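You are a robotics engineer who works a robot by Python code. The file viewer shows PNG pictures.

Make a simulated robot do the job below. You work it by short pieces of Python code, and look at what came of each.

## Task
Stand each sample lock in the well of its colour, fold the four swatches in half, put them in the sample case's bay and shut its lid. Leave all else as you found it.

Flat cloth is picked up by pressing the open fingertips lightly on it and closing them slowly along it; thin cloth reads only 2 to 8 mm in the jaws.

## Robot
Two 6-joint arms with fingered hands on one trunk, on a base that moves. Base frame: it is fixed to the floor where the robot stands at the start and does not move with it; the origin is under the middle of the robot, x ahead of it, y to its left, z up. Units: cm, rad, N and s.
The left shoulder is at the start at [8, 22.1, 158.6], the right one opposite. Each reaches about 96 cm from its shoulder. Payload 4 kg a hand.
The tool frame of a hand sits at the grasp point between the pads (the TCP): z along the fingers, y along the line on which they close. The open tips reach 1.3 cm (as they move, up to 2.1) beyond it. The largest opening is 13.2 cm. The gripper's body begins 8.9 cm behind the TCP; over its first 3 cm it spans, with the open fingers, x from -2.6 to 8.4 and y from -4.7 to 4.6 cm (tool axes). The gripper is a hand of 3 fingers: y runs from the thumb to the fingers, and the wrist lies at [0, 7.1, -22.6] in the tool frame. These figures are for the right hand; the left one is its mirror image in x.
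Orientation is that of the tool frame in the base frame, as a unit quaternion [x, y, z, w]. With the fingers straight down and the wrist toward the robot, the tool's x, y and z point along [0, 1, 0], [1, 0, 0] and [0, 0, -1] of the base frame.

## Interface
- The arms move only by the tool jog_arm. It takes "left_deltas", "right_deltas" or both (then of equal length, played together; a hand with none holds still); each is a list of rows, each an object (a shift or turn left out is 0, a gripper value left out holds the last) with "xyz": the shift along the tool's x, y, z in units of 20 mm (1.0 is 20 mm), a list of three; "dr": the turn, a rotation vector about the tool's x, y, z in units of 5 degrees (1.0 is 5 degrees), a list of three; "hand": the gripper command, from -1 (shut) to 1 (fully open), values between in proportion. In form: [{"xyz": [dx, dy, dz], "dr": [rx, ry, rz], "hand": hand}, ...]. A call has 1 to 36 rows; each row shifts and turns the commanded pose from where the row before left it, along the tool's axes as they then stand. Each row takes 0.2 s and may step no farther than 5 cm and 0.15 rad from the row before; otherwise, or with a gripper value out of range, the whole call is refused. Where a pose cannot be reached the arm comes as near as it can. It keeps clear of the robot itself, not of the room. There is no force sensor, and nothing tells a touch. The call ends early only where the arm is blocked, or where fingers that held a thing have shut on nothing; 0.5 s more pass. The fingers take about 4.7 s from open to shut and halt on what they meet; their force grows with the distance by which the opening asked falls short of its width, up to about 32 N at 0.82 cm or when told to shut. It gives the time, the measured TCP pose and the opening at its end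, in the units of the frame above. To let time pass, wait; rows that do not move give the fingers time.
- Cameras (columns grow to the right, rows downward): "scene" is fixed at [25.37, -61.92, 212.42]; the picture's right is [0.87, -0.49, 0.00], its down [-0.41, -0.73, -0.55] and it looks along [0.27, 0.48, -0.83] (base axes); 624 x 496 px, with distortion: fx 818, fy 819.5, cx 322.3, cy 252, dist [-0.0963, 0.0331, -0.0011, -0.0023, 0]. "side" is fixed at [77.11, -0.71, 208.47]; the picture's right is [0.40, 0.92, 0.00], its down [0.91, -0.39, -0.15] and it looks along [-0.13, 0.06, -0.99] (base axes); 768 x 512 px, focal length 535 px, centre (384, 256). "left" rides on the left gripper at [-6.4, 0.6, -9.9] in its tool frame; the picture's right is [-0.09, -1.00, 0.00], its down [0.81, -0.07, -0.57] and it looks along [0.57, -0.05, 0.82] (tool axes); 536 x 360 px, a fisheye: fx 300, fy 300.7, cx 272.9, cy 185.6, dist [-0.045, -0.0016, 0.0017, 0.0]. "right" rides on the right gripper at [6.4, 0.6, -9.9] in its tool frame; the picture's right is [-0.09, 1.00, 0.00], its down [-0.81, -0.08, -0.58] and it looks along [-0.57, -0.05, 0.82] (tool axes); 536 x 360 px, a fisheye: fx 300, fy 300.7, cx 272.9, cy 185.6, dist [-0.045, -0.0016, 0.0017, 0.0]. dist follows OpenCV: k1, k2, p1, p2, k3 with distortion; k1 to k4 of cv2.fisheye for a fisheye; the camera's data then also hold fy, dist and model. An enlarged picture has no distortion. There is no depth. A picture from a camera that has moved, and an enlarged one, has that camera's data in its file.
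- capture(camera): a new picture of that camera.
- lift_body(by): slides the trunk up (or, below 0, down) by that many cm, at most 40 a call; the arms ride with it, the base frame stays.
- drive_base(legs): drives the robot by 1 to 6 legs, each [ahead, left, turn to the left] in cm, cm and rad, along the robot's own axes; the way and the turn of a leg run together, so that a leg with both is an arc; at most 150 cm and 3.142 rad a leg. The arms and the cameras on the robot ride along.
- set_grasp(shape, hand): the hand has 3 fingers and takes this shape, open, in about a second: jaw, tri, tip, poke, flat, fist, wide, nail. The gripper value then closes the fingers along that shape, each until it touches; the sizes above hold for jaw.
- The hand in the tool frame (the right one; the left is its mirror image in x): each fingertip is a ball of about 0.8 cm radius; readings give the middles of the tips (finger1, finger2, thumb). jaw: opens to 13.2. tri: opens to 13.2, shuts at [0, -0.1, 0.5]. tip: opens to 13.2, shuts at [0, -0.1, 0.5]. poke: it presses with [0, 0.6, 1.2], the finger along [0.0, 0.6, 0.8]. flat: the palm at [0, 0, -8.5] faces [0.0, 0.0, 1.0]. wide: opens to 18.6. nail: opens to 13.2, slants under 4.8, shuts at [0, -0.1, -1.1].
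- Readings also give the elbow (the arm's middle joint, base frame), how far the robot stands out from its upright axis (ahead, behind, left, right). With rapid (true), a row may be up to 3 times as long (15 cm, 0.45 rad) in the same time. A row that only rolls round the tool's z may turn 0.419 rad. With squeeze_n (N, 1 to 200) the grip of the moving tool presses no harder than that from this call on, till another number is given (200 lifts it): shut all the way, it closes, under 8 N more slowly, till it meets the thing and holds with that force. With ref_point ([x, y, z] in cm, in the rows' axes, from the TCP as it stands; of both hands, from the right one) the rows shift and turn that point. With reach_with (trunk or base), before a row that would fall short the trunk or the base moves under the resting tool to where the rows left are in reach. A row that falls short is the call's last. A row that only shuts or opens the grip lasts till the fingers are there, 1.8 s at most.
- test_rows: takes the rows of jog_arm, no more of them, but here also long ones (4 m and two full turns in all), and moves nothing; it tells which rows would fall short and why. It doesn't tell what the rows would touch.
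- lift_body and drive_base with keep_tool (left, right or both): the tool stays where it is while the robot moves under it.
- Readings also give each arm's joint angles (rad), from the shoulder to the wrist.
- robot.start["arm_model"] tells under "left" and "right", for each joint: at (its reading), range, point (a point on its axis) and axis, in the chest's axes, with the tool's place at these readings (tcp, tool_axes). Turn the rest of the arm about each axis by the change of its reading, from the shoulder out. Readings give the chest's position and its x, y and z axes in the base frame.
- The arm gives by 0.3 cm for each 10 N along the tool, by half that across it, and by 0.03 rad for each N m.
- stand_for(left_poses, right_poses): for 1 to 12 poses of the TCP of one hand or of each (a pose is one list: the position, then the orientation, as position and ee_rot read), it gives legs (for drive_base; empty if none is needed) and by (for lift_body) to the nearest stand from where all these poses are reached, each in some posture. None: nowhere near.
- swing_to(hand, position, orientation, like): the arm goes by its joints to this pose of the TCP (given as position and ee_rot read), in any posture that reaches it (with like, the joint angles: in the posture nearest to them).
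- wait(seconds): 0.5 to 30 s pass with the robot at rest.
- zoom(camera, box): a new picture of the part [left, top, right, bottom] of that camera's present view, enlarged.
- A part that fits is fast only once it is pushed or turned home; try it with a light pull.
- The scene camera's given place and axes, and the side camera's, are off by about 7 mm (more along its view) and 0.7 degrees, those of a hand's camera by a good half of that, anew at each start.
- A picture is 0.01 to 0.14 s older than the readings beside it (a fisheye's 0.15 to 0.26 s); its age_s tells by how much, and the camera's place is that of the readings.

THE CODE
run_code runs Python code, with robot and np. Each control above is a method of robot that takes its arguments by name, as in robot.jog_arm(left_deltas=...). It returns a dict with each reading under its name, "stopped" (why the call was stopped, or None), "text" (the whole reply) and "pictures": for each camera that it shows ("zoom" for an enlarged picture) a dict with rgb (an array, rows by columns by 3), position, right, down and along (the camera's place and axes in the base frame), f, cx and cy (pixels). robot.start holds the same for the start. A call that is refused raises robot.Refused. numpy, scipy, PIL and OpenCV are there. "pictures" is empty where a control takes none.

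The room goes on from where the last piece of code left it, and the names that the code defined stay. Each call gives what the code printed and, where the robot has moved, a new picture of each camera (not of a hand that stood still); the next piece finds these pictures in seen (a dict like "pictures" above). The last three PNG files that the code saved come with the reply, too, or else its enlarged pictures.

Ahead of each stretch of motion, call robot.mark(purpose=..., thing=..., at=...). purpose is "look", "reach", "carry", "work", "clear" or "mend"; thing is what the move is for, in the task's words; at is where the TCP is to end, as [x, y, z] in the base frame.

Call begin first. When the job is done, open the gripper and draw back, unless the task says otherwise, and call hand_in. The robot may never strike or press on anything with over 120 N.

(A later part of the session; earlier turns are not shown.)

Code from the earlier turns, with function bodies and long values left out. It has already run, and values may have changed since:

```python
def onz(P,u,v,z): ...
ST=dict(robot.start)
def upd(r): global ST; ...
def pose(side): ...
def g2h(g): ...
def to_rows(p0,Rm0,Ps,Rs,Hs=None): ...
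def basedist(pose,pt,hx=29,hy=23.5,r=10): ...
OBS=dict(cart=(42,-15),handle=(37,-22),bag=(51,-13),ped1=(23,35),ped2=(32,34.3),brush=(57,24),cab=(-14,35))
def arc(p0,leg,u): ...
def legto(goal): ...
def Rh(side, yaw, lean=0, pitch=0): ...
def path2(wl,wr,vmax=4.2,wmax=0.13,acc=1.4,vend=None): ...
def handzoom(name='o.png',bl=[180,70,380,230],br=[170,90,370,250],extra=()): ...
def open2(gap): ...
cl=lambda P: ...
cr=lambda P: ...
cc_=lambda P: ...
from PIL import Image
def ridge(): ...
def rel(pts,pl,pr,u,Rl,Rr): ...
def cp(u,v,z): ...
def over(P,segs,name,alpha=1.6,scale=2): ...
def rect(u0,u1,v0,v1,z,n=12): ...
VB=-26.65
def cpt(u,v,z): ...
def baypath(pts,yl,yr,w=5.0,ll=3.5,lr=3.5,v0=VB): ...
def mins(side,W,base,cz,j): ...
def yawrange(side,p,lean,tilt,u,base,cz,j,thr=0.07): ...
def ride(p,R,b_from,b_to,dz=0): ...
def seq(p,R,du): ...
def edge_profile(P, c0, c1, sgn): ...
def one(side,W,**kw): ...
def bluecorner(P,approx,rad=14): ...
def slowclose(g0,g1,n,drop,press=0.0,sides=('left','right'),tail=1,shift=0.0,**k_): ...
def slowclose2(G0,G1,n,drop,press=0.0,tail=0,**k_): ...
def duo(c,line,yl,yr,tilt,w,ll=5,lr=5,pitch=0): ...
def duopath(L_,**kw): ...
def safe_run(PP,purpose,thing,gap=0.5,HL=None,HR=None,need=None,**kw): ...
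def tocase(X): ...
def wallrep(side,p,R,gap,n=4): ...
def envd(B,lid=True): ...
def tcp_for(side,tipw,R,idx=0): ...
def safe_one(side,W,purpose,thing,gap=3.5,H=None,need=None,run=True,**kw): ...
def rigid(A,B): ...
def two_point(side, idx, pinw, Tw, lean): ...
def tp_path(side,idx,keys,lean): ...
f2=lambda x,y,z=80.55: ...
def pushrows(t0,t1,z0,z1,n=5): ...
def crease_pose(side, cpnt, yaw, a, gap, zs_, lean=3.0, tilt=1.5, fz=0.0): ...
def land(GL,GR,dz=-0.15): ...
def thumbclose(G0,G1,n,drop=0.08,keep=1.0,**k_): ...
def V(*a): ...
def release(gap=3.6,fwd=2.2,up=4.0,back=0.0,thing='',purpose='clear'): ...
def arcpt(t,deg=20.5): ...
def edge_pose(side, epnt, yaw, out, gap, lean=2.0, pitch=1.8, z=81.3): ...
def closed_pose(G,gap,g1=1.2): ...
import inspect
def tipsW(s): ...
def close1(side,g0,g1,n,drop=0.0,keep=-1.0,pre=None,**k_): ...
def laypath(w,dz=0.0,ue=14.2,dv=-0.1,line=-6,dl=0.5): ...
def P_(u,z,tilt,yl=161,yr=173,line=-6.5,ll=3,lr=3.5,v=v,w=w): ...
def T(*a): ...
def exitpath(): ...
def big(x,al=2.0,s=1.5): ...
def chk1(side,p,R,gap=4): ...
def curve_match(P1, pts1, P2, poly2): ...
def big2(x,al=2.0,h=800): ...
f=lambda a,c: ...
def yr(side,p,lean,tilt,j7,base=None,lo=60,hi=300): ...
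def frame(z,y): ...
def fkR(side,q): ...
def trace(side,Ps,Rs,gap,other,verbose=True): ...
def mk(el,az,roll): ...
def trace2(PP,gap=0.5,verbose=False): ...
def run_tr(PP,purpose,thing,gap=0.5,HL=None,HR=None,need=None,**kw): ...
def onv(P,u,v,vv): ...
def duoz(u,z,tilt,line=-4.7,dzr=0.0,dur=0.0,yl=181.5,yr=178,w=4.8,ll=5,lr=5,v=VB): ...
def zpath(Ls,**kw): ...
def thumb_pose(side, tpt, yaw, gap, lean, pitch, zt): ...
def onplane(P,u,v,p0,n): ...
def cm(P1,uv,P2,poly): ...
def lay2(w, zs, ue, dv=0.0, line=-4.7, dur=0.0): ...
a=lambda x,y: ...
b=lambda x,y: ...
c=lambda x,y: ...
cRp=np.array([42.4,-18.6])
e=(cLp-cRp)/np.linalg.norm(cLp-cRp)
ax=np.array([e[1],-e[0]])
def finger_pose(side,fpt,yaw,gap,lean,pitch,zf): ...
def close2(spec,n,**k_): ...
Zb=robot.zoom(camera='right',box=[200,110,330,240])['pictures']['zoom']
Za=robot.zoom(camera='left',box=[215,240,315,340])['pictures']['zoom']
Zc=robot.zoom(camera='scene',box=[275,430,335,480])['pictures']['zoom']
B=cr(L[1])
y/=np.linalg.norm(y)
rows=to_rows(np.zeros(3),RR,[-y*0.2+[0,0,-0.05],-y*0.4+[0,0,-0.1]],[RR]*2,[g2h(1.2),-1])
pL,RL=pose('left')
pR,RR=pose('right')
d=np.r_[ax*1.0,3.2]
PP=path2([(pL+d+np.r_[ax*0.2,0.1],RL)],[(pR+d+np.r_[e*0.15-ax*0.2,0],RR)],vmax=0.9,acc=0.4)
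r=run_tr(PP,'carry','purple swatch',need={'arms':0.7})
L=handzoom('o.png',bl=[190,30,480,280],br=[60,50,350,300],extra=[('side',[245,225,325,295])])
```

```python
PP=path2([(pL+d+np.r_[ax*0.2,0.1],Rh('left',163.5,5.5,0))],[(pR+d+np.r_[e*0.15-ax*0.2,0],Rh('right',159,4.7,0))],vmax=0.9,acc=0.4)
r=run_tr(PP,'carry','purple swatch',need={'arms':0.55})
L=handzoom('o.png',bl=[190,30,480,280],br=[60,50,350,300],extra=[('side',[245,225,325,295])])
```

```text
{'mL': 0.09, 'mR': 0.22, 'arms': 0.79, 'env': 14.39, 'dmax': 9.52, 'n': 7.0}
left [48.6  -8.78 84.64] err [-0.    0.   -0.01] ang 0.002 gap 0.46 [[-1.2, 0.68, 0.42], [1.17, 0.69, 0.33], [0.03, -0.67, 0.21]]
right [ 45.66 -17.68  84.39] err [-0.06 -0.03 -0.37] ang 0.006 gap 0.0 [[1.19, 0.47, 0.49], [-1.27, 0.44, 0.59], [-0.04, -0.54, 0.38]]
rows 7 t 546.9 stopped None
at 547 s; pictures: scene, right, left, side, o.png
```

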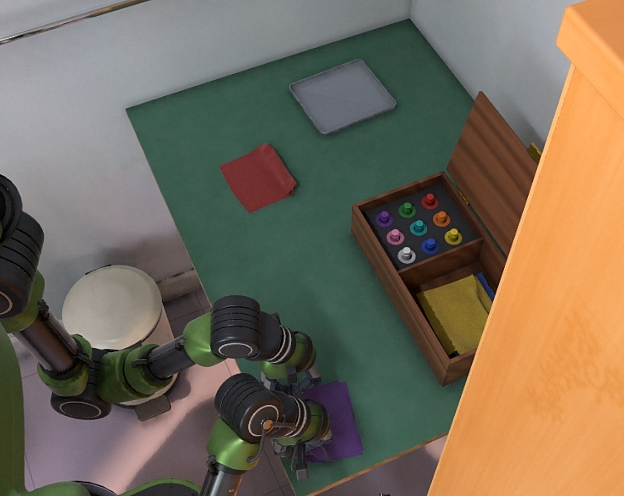

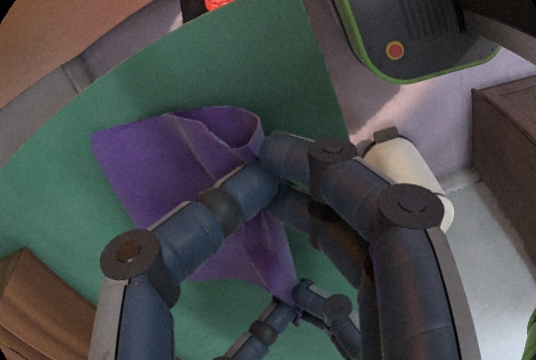

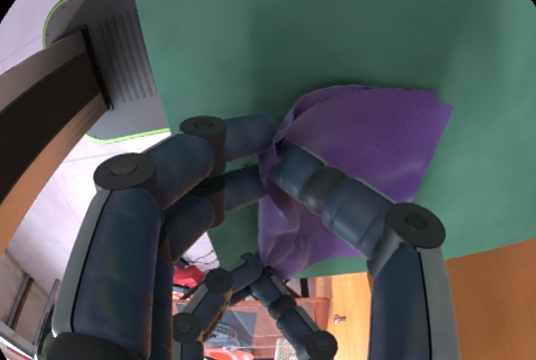

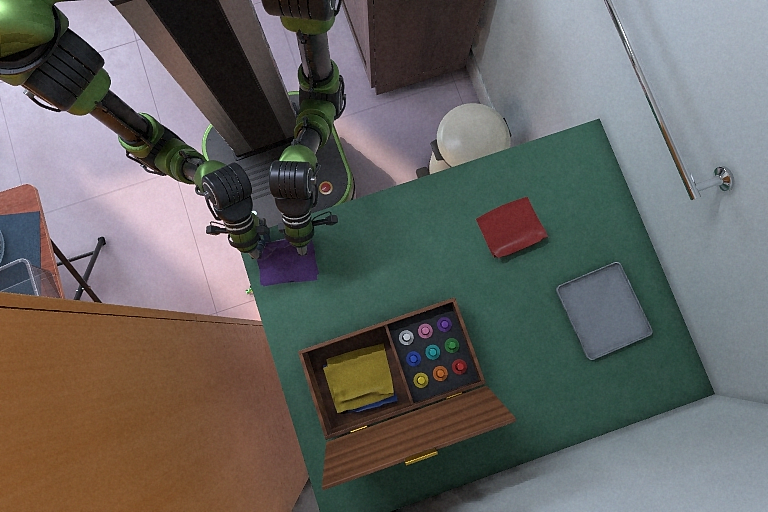

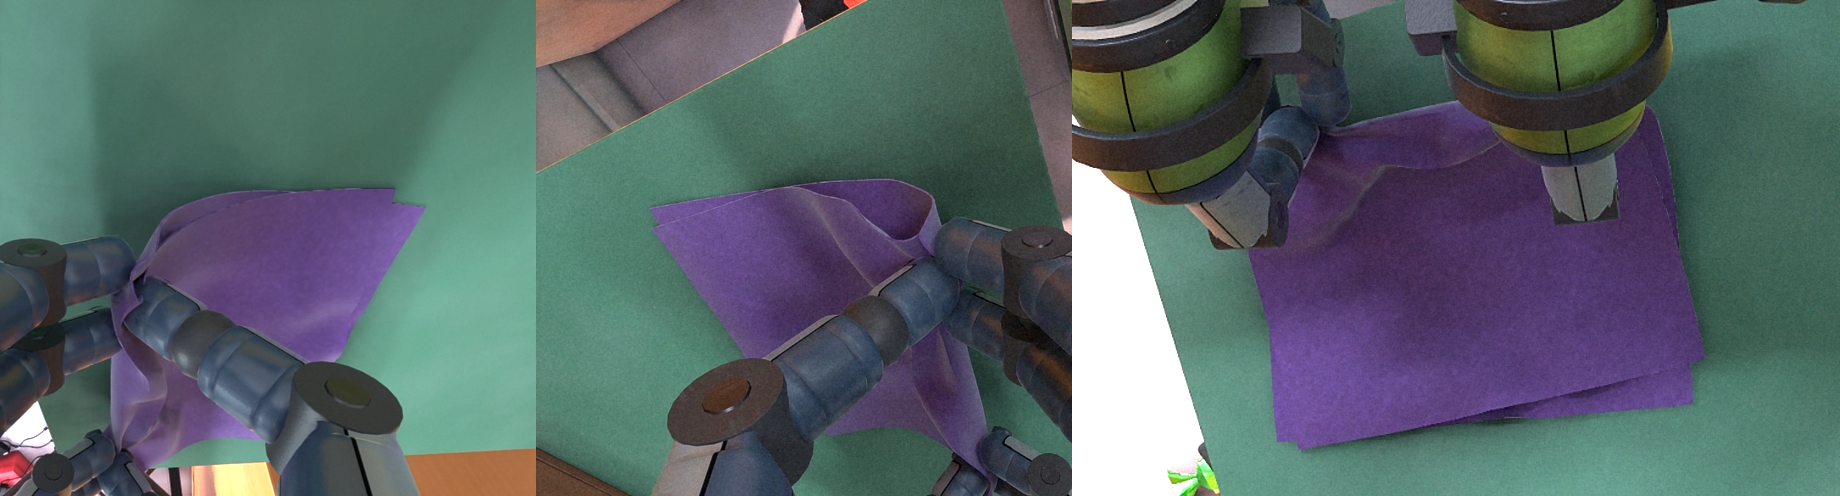

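```python
Zb=robot.zoom(camera='right',box=[160,85,300,225])['pictures']['zoom'];Za=robot.zoom(camera='left',box=[220,215,330,310])['pictures']['zoom'];Zc=robot.zoom(camera='scene',box=[280,430,345,480])['pictures']['zoom']
Image.fromarray(np.hstack([big(x,2.4,1.15) for x in (Za,Zb,Zc)])).save('o.png')
B=cr(L[1]);loc=lambda X:np.r_[(X[:2]-cRp)@np.c_[ax,e],X[2]].round(2)
print('botR',loc(onz(B,650-536,208,80.05)),'bot side',loc(onz(B,850-536,180,80.05)),'topR',loc(onz(B,653-536,228,80.15)))
for e0 in (0.6,1.2):
    print(e0,[loc(onplane(B,x-536,y,np.r_[cRp+e0*e,0],np.r_[e,0])) for x,y in ((890,180),(930,195),(938,222),(915,238),(880,228),(845,205),(800,188))])
print([loc(t) for t in tipsW('right')],[loc(t) for t in tipsW('left')])
```

```text
botR [13.04  1.39 80.05] bot side [ 5.9   0.68 80.05] topR [13.25  2.12 80.15]
0.6 [array([ 4.51,  0.6 , 80.36]), array([ 3.16,  0.6 , 81.57]), array([ 2.89,  0.6 , 83.23]), array([ 3.47,  0.6 , 84.01]), array([ 4.45,  0.6 , 83.43]), array([ 5.67,  0.6 , 82.  ]), array([ 7.38,  0.6 , 80.68])]
1.2 [array([ 4.74,  1.2 , 78.99]), array([ 3.25,  1.2 , 80.33]), array([ 2.95,  1.2 , 82.17]), array([ 3.59,  1.2 , 83.03]), array([ 4.67,  1.2 , 82.39]), array([ 6.02,  1.2 , 80.81]), array([ 7.92,  1.2 , 79.35])]
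[array([ 2.19,  1.01, 83.81]), array([ 2.09,  3.46, 83.9 ]), array([ 3.13,  2.27, 84.01])] [array([ 0.8 , 12.55, 84.11]), array([ 1.11, 10.22, 84.42]), array([ 2.31, 11.54, 84.43])]
at 547 s; pictures: o.png
```

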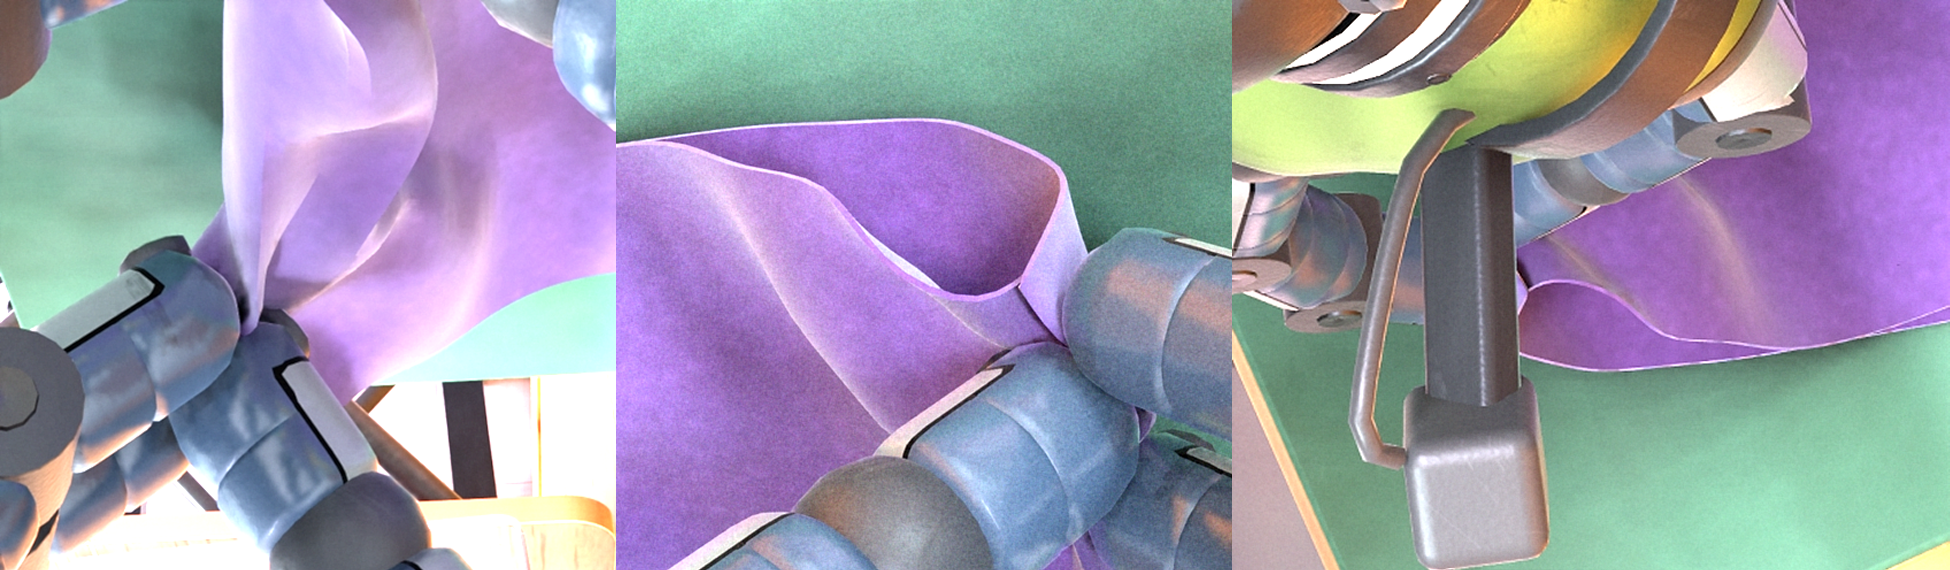

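```python
pR,RR=pose('right');tgt=pR+np.r_[ax*0.55+e*0.1,-1.75]
robot.mark(purpose='mend',thing='purple swatch',at=[float(x) for x in tgt])
Ps=[pR+(tgt-pR)*t for t in (0.0,0.1,0.35,0.65,0.9,1.0)]
r=upd(robot.jog_arm(right_deltas=to_rows(pR,RR,Ps,[RR]*6,[g2h(2.4)]*6)));print(ST['right_finger_gap'],[loc(t) for t in tipsW('right')],r['stopped'])
L=handzoom('o.png',bl=[200,190,360,340],br=[130,70,360,280],extra=[('side',[245,225,325,295])])
```

```text
2.35 [array([ 1.21,  0.97, 82.05]), array([ 0.99,  3.36, 82.27]), array([ 5.29,  2.41, 82.2 ])] None
at 549 s; pictures: scene, right, side, o.png
```

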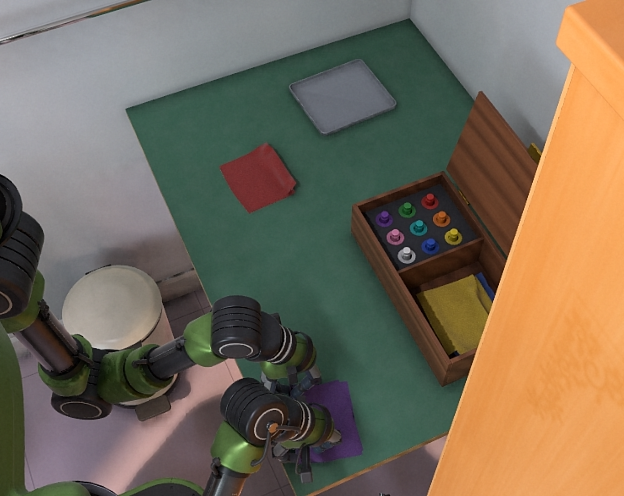

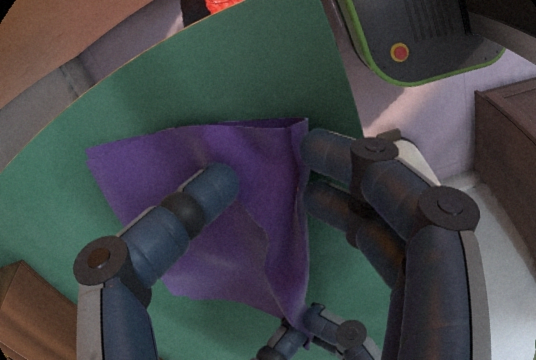

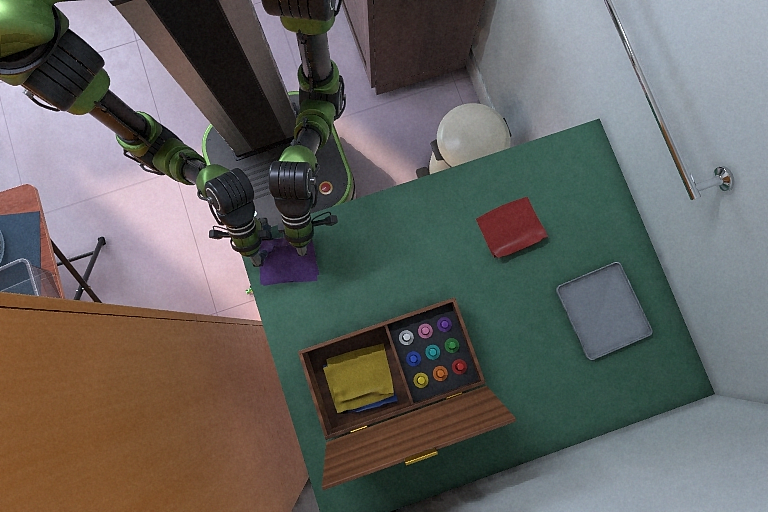

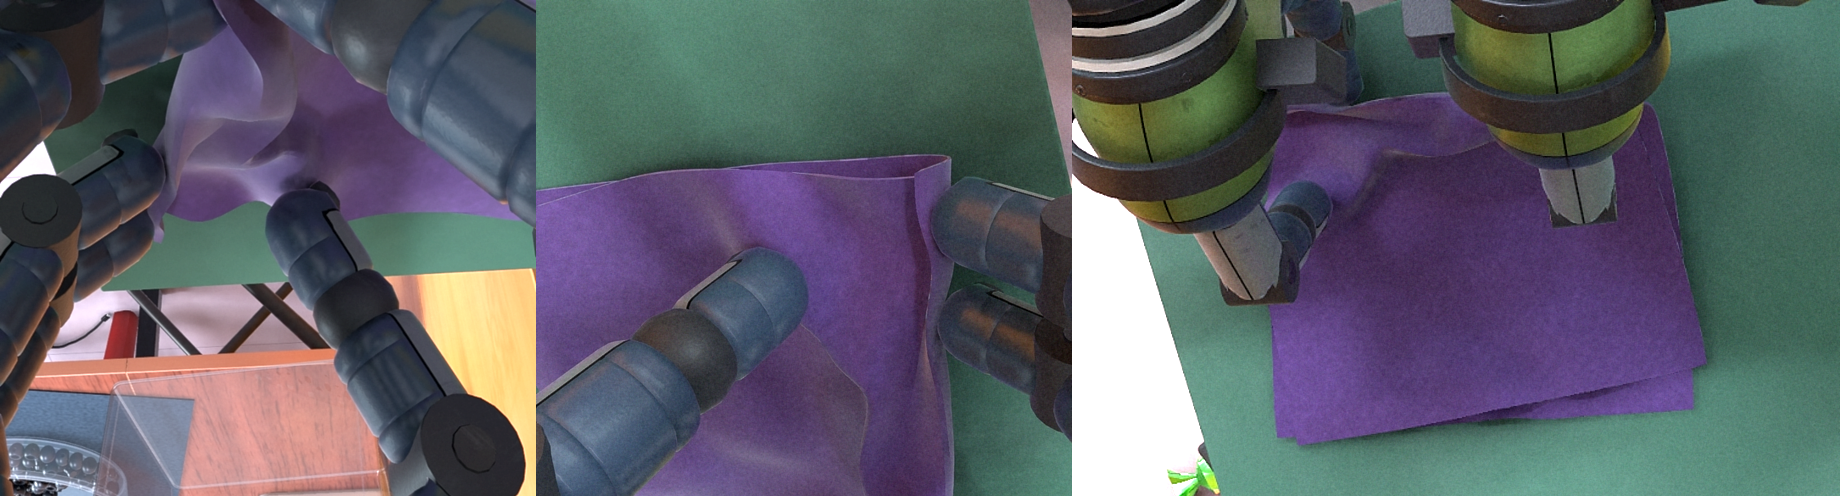

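```python
B=cr(L[1]);print([loc(onplane(B,x-536,y,np.r_[cRp+0.5*e,0],np.r_[e,0])) for x,y in ((950,157),(913,175),(850,176),(740,168))])
pR,RR=pose('right');R2=Rh('right',159,3.5,0);a3=np.r_[ax,0]
p1=np.r_[(pR-a3*0.35)[:2],81.75];p2=np.r_[p1[:2],81.36]
Ps=[pR+(p1-pR)*0.4,p1,p2,p2,p2+a3*0.3,p2+a3*0.6];G=[1.9,1.8,1.8,1.8,1.5,1.2]
r=upd(robot.jog_arm(right_deltas=to_rows(pR,RR,Ps,[R2]*6,[g2h(g_) for g_ in G])));print(ST['right_finger_gap'],[loc(t) for t in tipsW('right')],r['stopped'])
L=handzoom('o.png',bl=[200,190,360,340],br=[130,70,360,280],extra=[('side',[245,225,325,295])])
```

```text
[array([ 1.67,  0.5 , 80.58]), array([ 2.43,  0.5 , 81.24]), array([ 3.6 ,  0.5 , 81.18]), array([ 5.75,  0.5 , 80.67])]
0.9 [array([ 2.62,  1.11, 80.93]), array([ 2.27,  3.45, 81.06]), array([ 4.22,  2.38, 81.14])] None
at 551 s; pictures: scene, right, side, o.png
```

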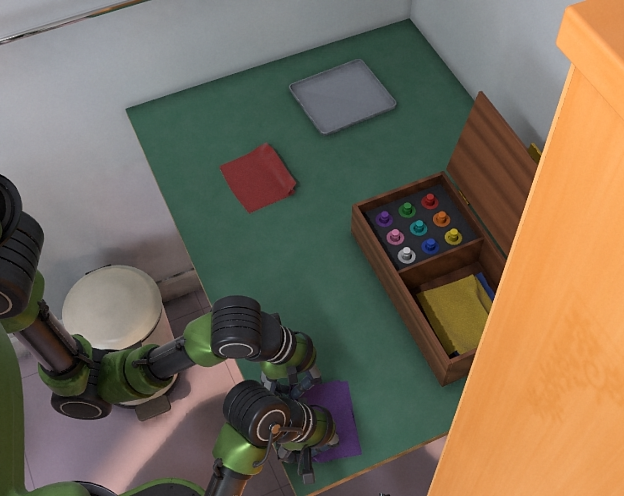

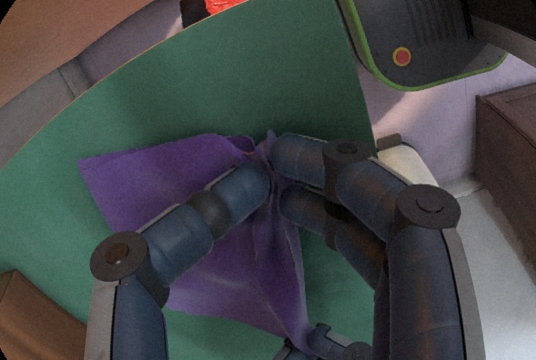

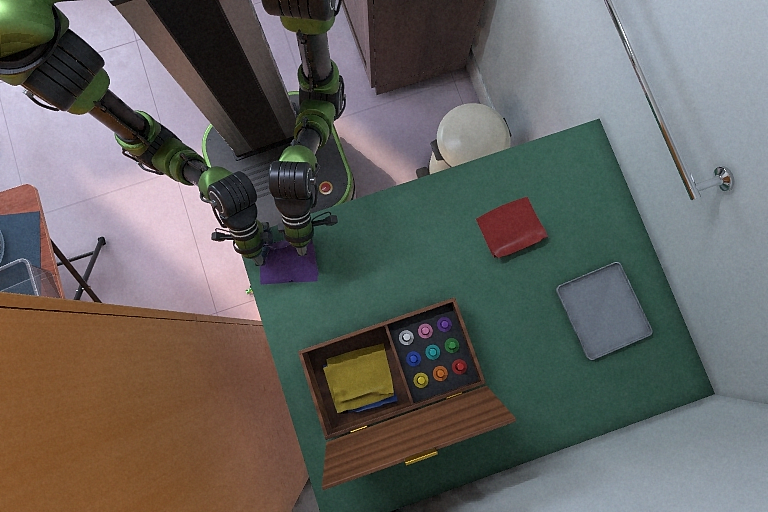

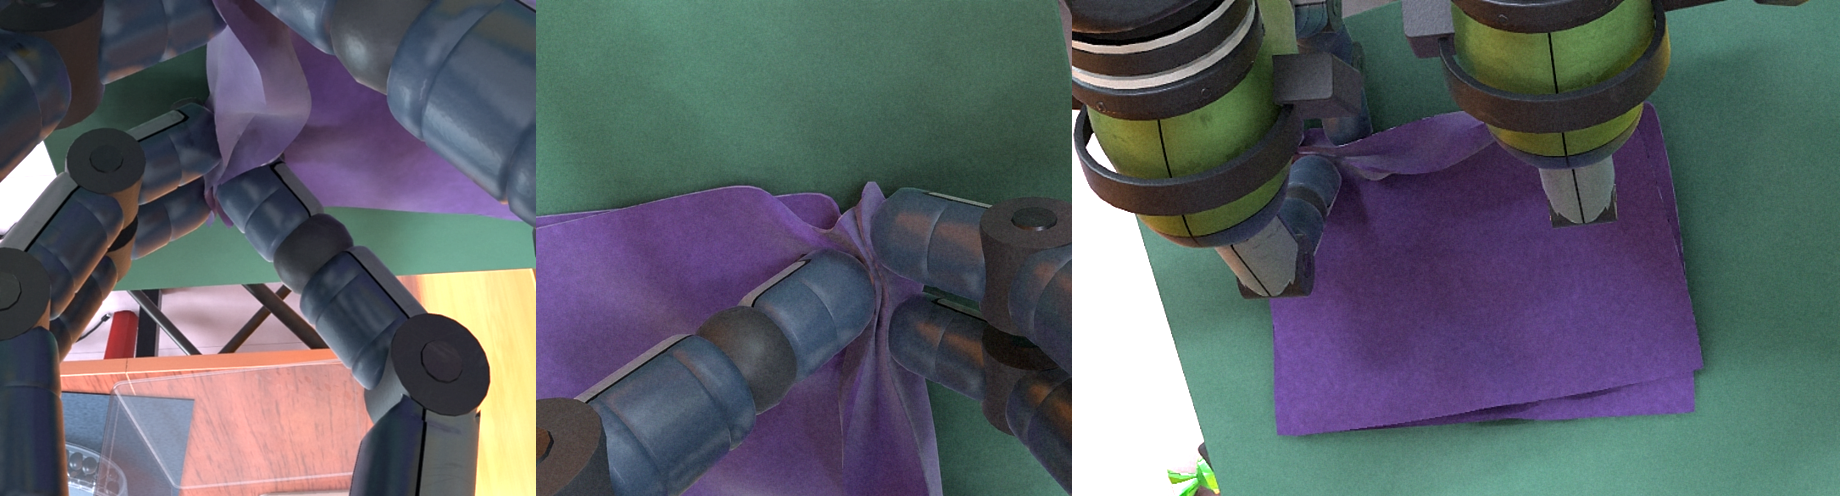

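```python
r=upd(robot.jog_arm(right_deltas=[{'hand':-1}],squeeze_n=10));print(ST['right_finger_gap'],ST['right_fingertips'],r['stopped'])
pL,RL=pose('left');pR,RR=pose('right')
PP=path2([(pL+np.r_[ax*1.6,1.6],RL)],[(pR+np.r_[ax*0.5,4.7],Rh('right',159,4.7,0))],vmax=1.0,acc=0.4)
r=run_tr(PP,'carry','purple swatch',need={'arms':0.55})
L=handzoom('o.png',bl=[190,30,480,280],br=[60,50,350,300],extra=[('side',[245,225,325,295])])
```

```text
0.72 [[1.18, 0.79, 0.3], [-1.15, 0.8, 0.4], [0.0, -0.66, 0.04]] None
{'mL': 0.09, 'mR': 0.2, 'arms': 1.66, 'env': 13.33, 'dmax': 9.79, 'n': 8.0}
left [50.05 -9.46 86.22] err [-0.03  0.02  0.  ] ang 0.000 gap 0.46 [[-1.2, 0.68, 0.42], [1.17, 0.69, 0.33], [0.03, -0.67, 0.21]]
right [ 46.9  -18.15  86.05] err [-0.02 -0.11 -0.01] ang 0.008 gap 0.61 [[1.17, 0.72, 0.33], [-1.18, 0.72, 0.38], [0.0, -0.68, 0.06]]
rows 8 t 554.2 stopped None
at 554 s; pictures: scene, right, left, side, o.png
```

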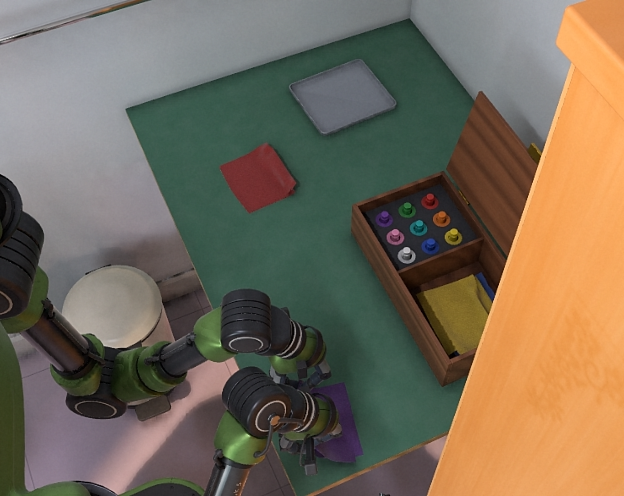

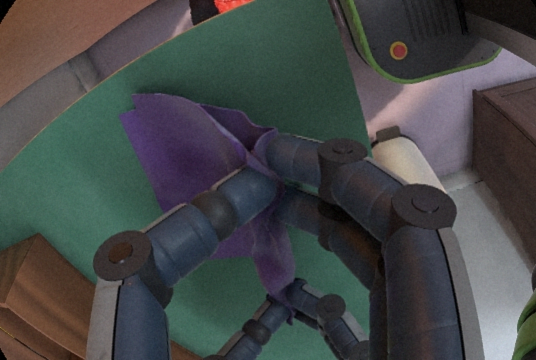

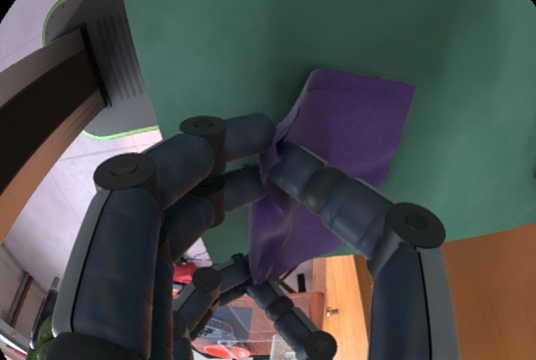

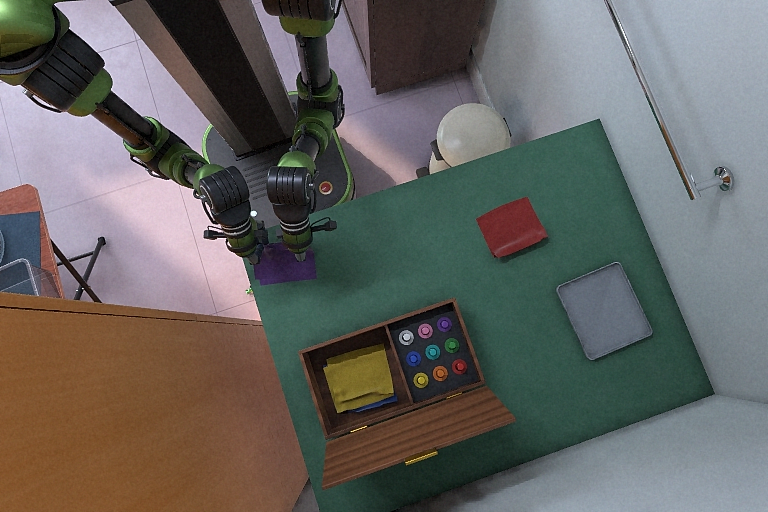

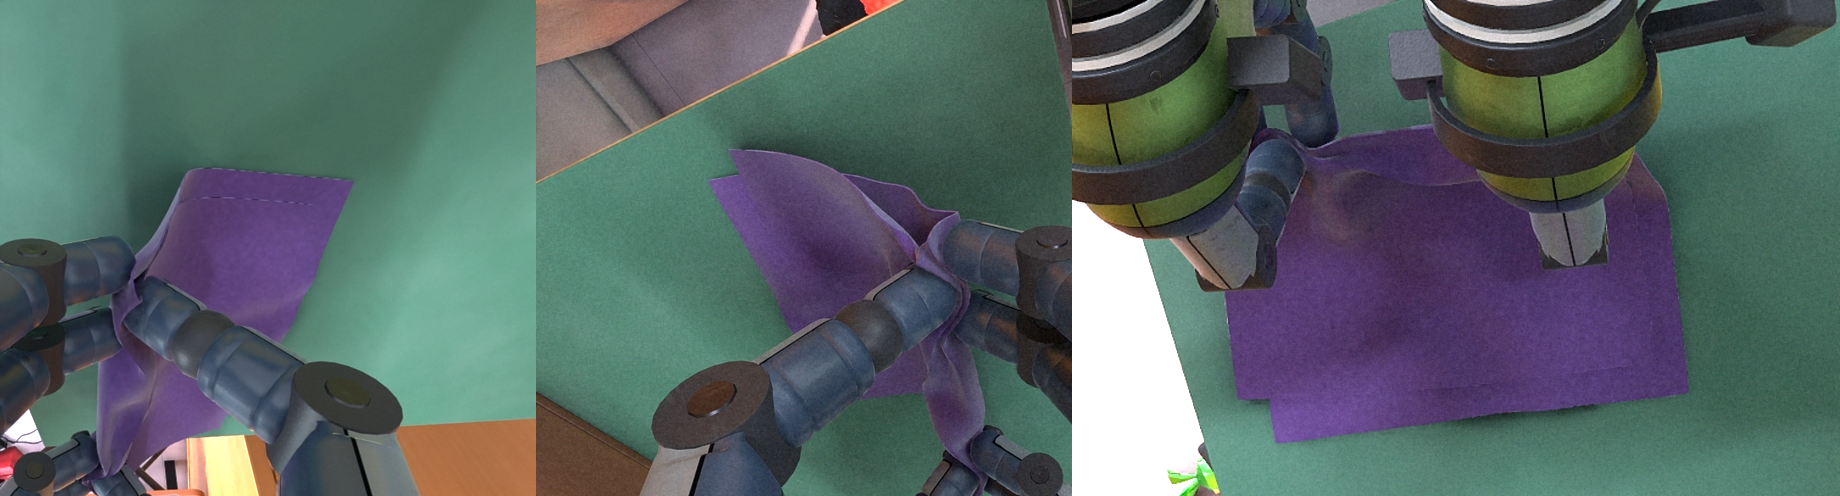

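```python
Ls=[duo(np.array([52.5,-14.8,91.0]),-20,167,162,2,4.62,5.5,5),duo(np.array([58.5,-12.8,95.0]),-12,175,170,5,4.62,5.5,5),duoz(-8.5,96.0,7,v=VB,yl=181,w=4.62)]
PP=zpath(Ls,vmax=1.9,acc=0.5)
r=run_tr(PP,'carry','purple swatch')
L=handzoom('o.png',bl=[130,20,410,300],br=[130,20,410,300],extra=[('scene',[330,320,440,420])])
```

```text
{'mL': 0.09, 'mR': 0.14, 'arms': 1.72, 'env': 9.16, 'dmax': 9.26, 'n': 17.0}
left [65.85 -3.09 95.97] err [ 0.08  0.08 -0.03] ang 0.003 gap 0.46 [[-1.2, 0.68, 0.42], [1.17, 0.69, 0.33], [0.03, -0.67, 0.21]]
right [ 65.01 -12.35  96.04] err [-0.01  0.02  0.04] ang 0.007 gap 0.61 [[1.17, 0.72, 0.33], [-1.18, 0.72, 0.38], [0.0, -0.68, 0.06]]
rows 17 t 558.2 stopped None
at 558 s; pictures: scene, right, left, side, o.png
```

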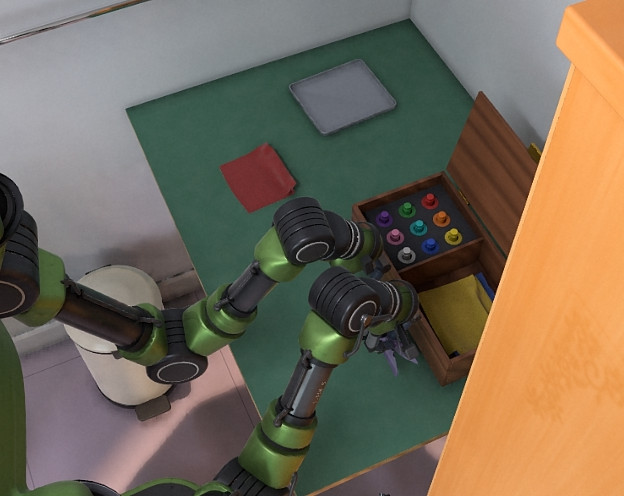

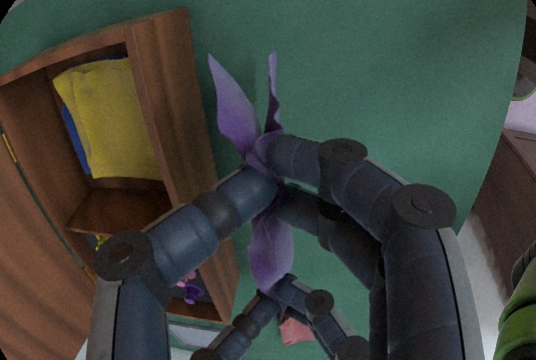

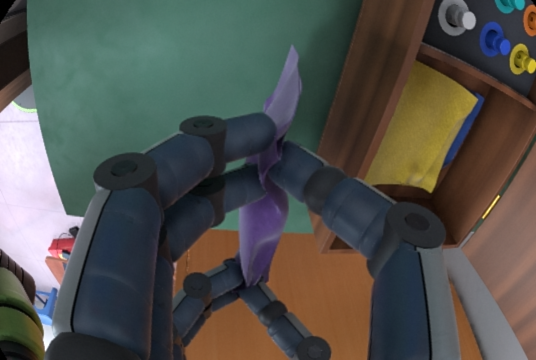

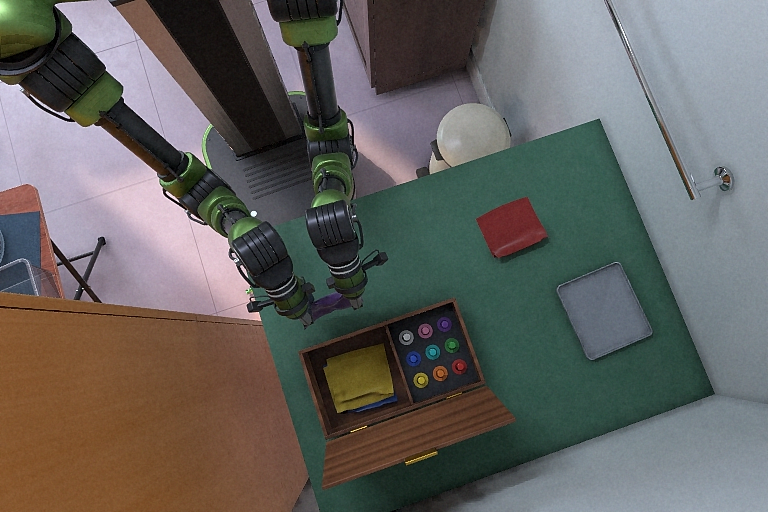

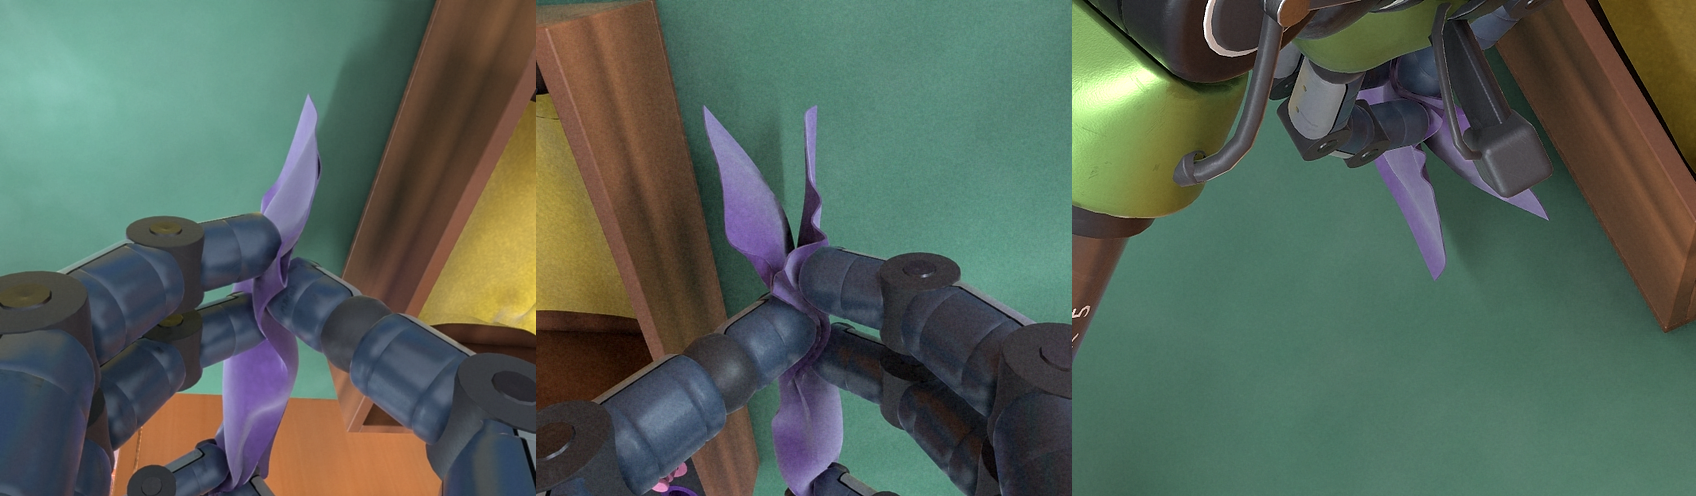

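```python
A,B,C=cl(L[0]),cr(L[1]),cc_(L[2])
print('topR',T((B,168,105),(C,476,220)),'botR',T((B,281,105),(C,365,280)))
print('L',[tocase(onz(A,308,94,z)).round(1) for z in (84,85,86)],[tocase(onz(A,322,165,z)).round(1) for z in (85,86,87)])
print([tocase(pose(s)[0]).round(1) for s in ('left','right')])
```

```text
topR (array([ -4.13, -34.56,  88.24]), ([0.04, 0.04],)) botR (array([ -7.6 , -33.55,  84.54]), ([0.01, 0.01],))
L [array([ -5.9, -19.9,  84. ]), array([ -6.1, -19.7,  85. ]), array([ -6.4, -19.4,  86. ])] [array([ -4.8, -22.5,  85. ]), array([ -5. , -22.1,  86. ]), array([ -5.4, -21.8,  87. ])]
[array([ -8.4, -22. ,  96. ]), array([ -8.5, -31.2,  96. ])]
at 558 s; pictures: none, as the robot has not moved
```

```python
w=4.62;k=dict(w=w,v=VB+0.15)
Ls=[duoz(-3.0,95.3,6,**k),duoz(1.5,94.0,4,ll=4.5,lr=4.5,**k),duoz(5.3,91.8,2,ll=4.5,lr=4.5,**k),duoz(8.2,88.9,3,ll=4,lr=4,**k),duoz(11.0,86.5,7,ll=4,lr=4,**k),duoz(13.5,85.2,12,ll=4,lr=4,**k)]
PP=zpath(Ls,vmax=1.6,acc=0.5,vend=0.3)
r=run_tr(PP,'carry','purple swatch')
L=handzoom('o.png',bl=[60,40,400,320],br=[150,90,470,360],extra=[('side',[305,335,415,445])])
```

```text
{'mL': 0.11, 'mR': 0.2, 'arms': 1.15, 'env': 1.42, 'dmax': 9.29, 'n': 20.0}
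left [87.77 -4.89 85.25] err [ 0.06 -0.06  0.05] ang 0.007 gap 0.45 [[-1.2, 0.68, 0.42], [1.17, 0.69, 0.33], [0.03, -0.67, 0.21]]
right [ 87.03 -13.96  85.15] err [ 0.08  0.08 -0.05] ang 0.008 gap 0.61 [[1.17, 0.72, 0.33], [-1.18, 0.72, 0.38], [0.0, -0.68, 0.06]]
rows 20 t 563.0 stopped None
at 563 s; pictures: scene, right, left, side, o.png
```

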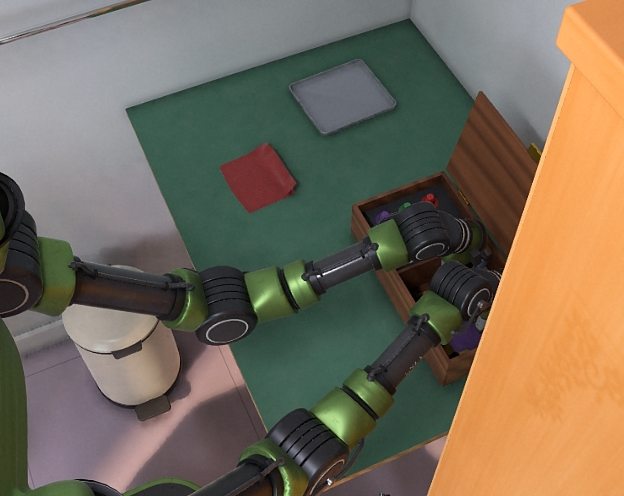

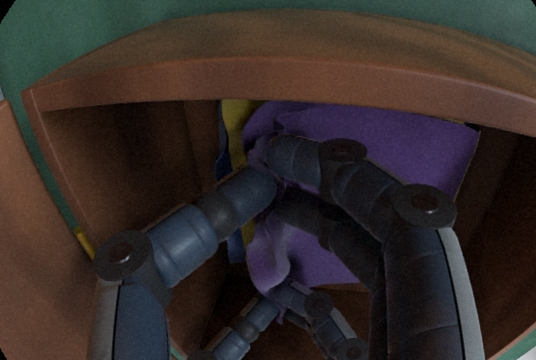

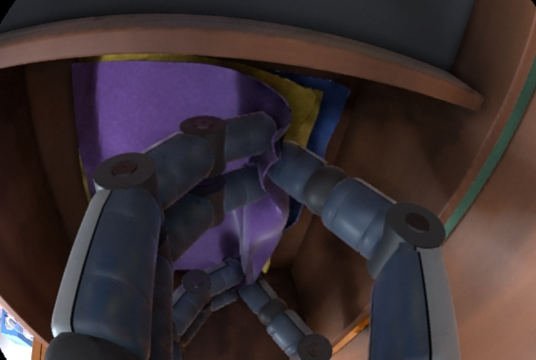

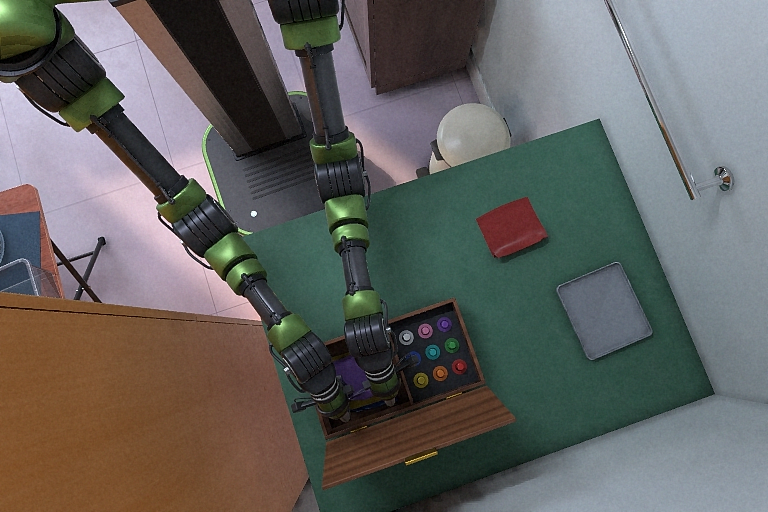

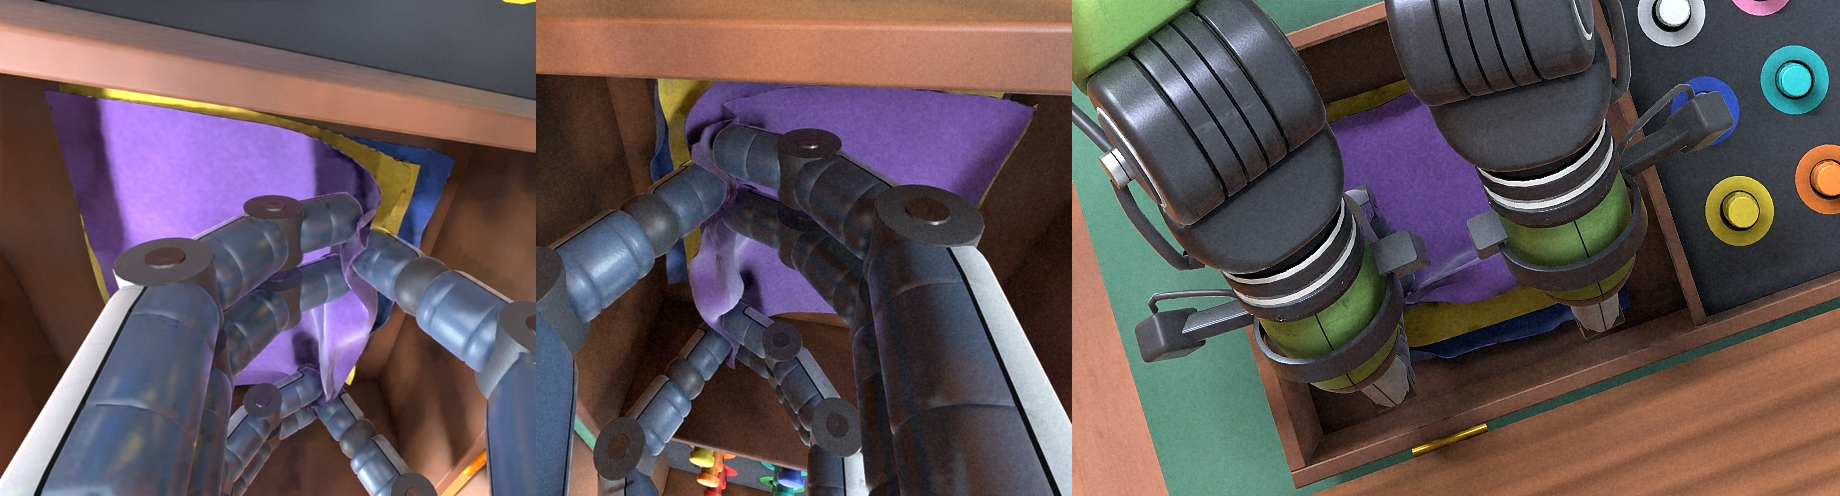

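```python
a,b=duoz(14.8,84.9,21,ll=4,lr=4,**k);print(wallrep('left',*a,2.4,2),wallrep('right',*b,2.4,2))
PP=zpath([(a,b)],vmax=0.8,acc=0.4)
r=run_tr(PP,'carry','purple swatch',gap=2.4)
if r is not None:
    robot.mark(purpose='clear',thing='purple swatch',at=[float(x) for x in (a[0]+b[0])/2]);open2(2.4)
L=handzoom('o.png',bl=[60,40,400,320],br=[150,90,470,360],extra=[('side',[305,335,415,445])])
```

```text
[(0.85, 'far', 't_dist'), (1.2, 'far', 't_mid')] [(0.82, 'far', 't_dist'), (1.18, 'far', 't_mid')]
{'mL': 0.16, 'mR': 0.27, 'arms': 1.15, 'env': 0.82, 'dmax': 9.24, 'n': 4.0}
left [89.01 -4.95 84.88] err [ 0.   -0.02 -0.02] ang 0.006 gap 0.45 [[-1.2, 0.68, 0.42], [1.17, 0.69, 0.33], [0.03, -0.67, 0.21]]
right [ 88.24 -14.14  84.91] err [-0.01  0.    0.01] ang 0.006 gap 0.6 [[1.17, 0.72, 0.33], [-1.18, 0.72, 0.38], [-0.02, -0.63, 0.22]]
rows 4 t 564.5 stopped None
2.51 2.25 None
at 566 s; pictures: scene, right, left, side, o.png
```

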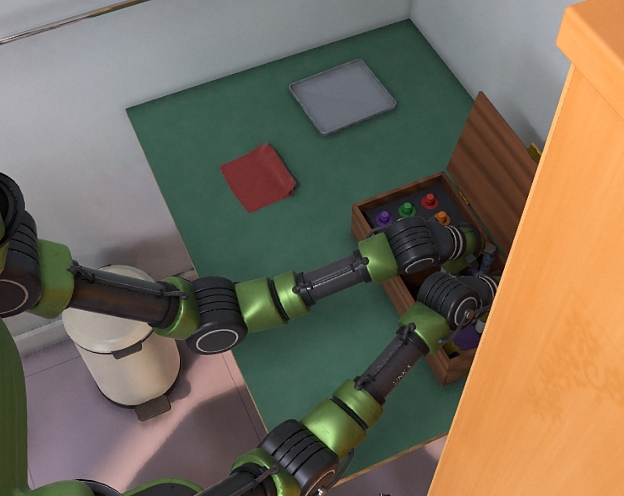

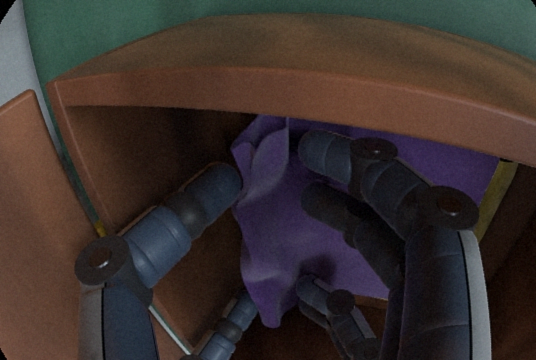

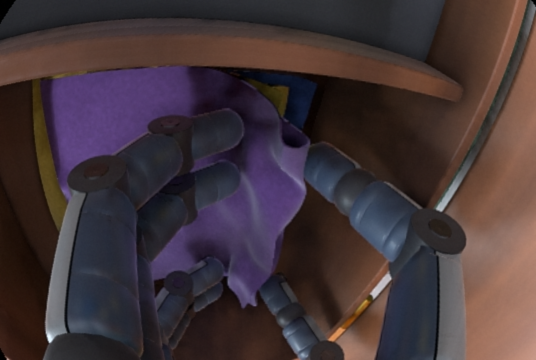

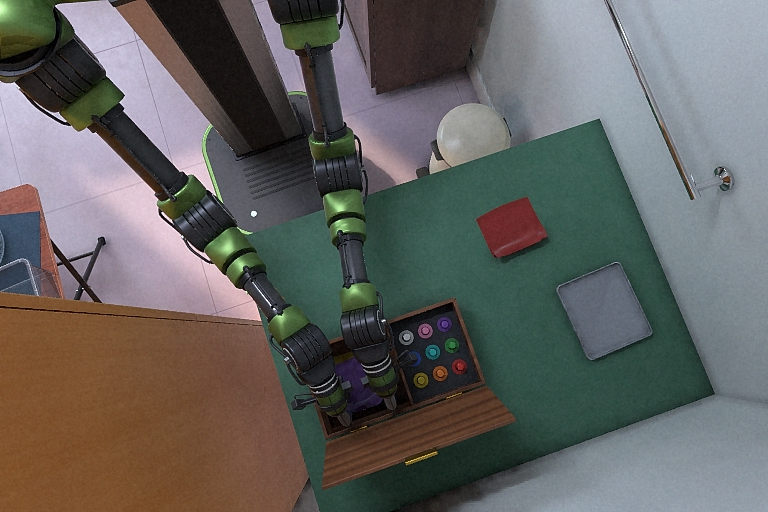

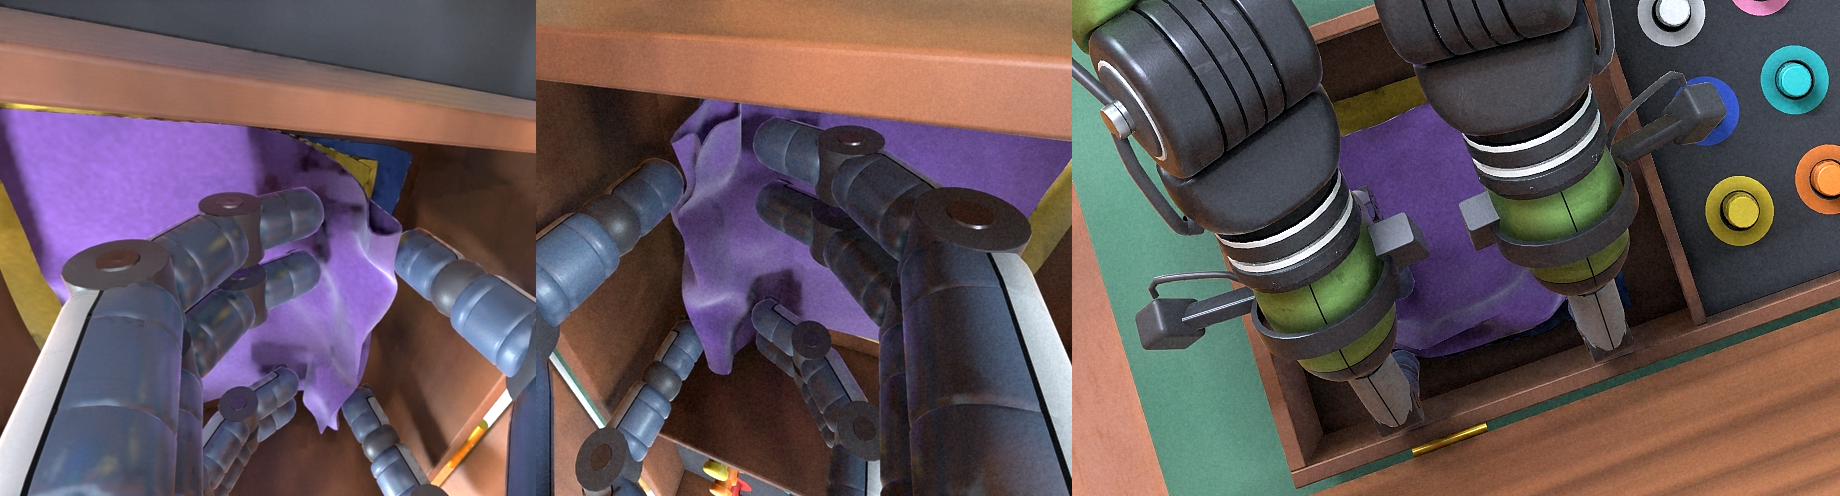

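```python
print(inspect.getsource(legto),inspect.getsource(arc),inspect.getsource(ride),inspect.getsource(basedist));print(OBS)
Zs=robot.zoom(camera='side',box=[465,188,560,268])['pictures']['zoom'];Zc=robot.zoom(camera='scene',box=[210,135,310,220])['pictures']['zoom']
Image.fromarray(np.hstack([big(x,1.9,1.35) for x in (Zs,Zc)])).save('o.png')
```

```text
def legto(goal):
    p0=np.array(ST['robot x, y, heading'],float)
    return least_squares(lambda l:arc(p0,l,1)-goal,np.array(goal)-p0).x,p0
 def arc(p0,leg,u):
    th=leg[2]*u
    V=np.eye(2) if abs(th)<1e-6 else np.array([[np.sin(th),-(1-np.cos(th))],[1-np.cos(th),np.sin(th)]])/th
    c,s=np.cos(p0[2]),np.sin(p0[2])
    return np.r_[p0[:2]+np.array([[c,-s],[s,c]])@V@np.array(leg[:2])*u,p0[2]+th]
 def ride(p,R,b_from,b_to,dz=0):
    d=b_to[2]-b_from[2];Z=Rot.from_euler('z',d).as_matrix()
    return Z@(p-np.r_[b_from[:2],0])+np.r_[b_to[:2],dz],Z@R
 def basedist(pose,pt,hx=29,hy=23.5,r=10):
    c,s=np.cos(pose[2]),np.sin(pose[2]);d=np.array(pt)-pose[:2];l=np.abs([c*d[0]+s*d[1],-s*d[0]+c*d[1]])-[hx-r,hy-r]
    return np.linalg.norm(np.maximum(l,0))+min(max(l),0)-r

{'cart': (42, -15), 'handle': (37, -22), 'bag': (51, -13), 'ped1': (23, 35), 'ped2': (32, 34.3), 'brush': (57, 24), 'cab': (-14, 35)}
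at 566 s; pictures: o.png
```

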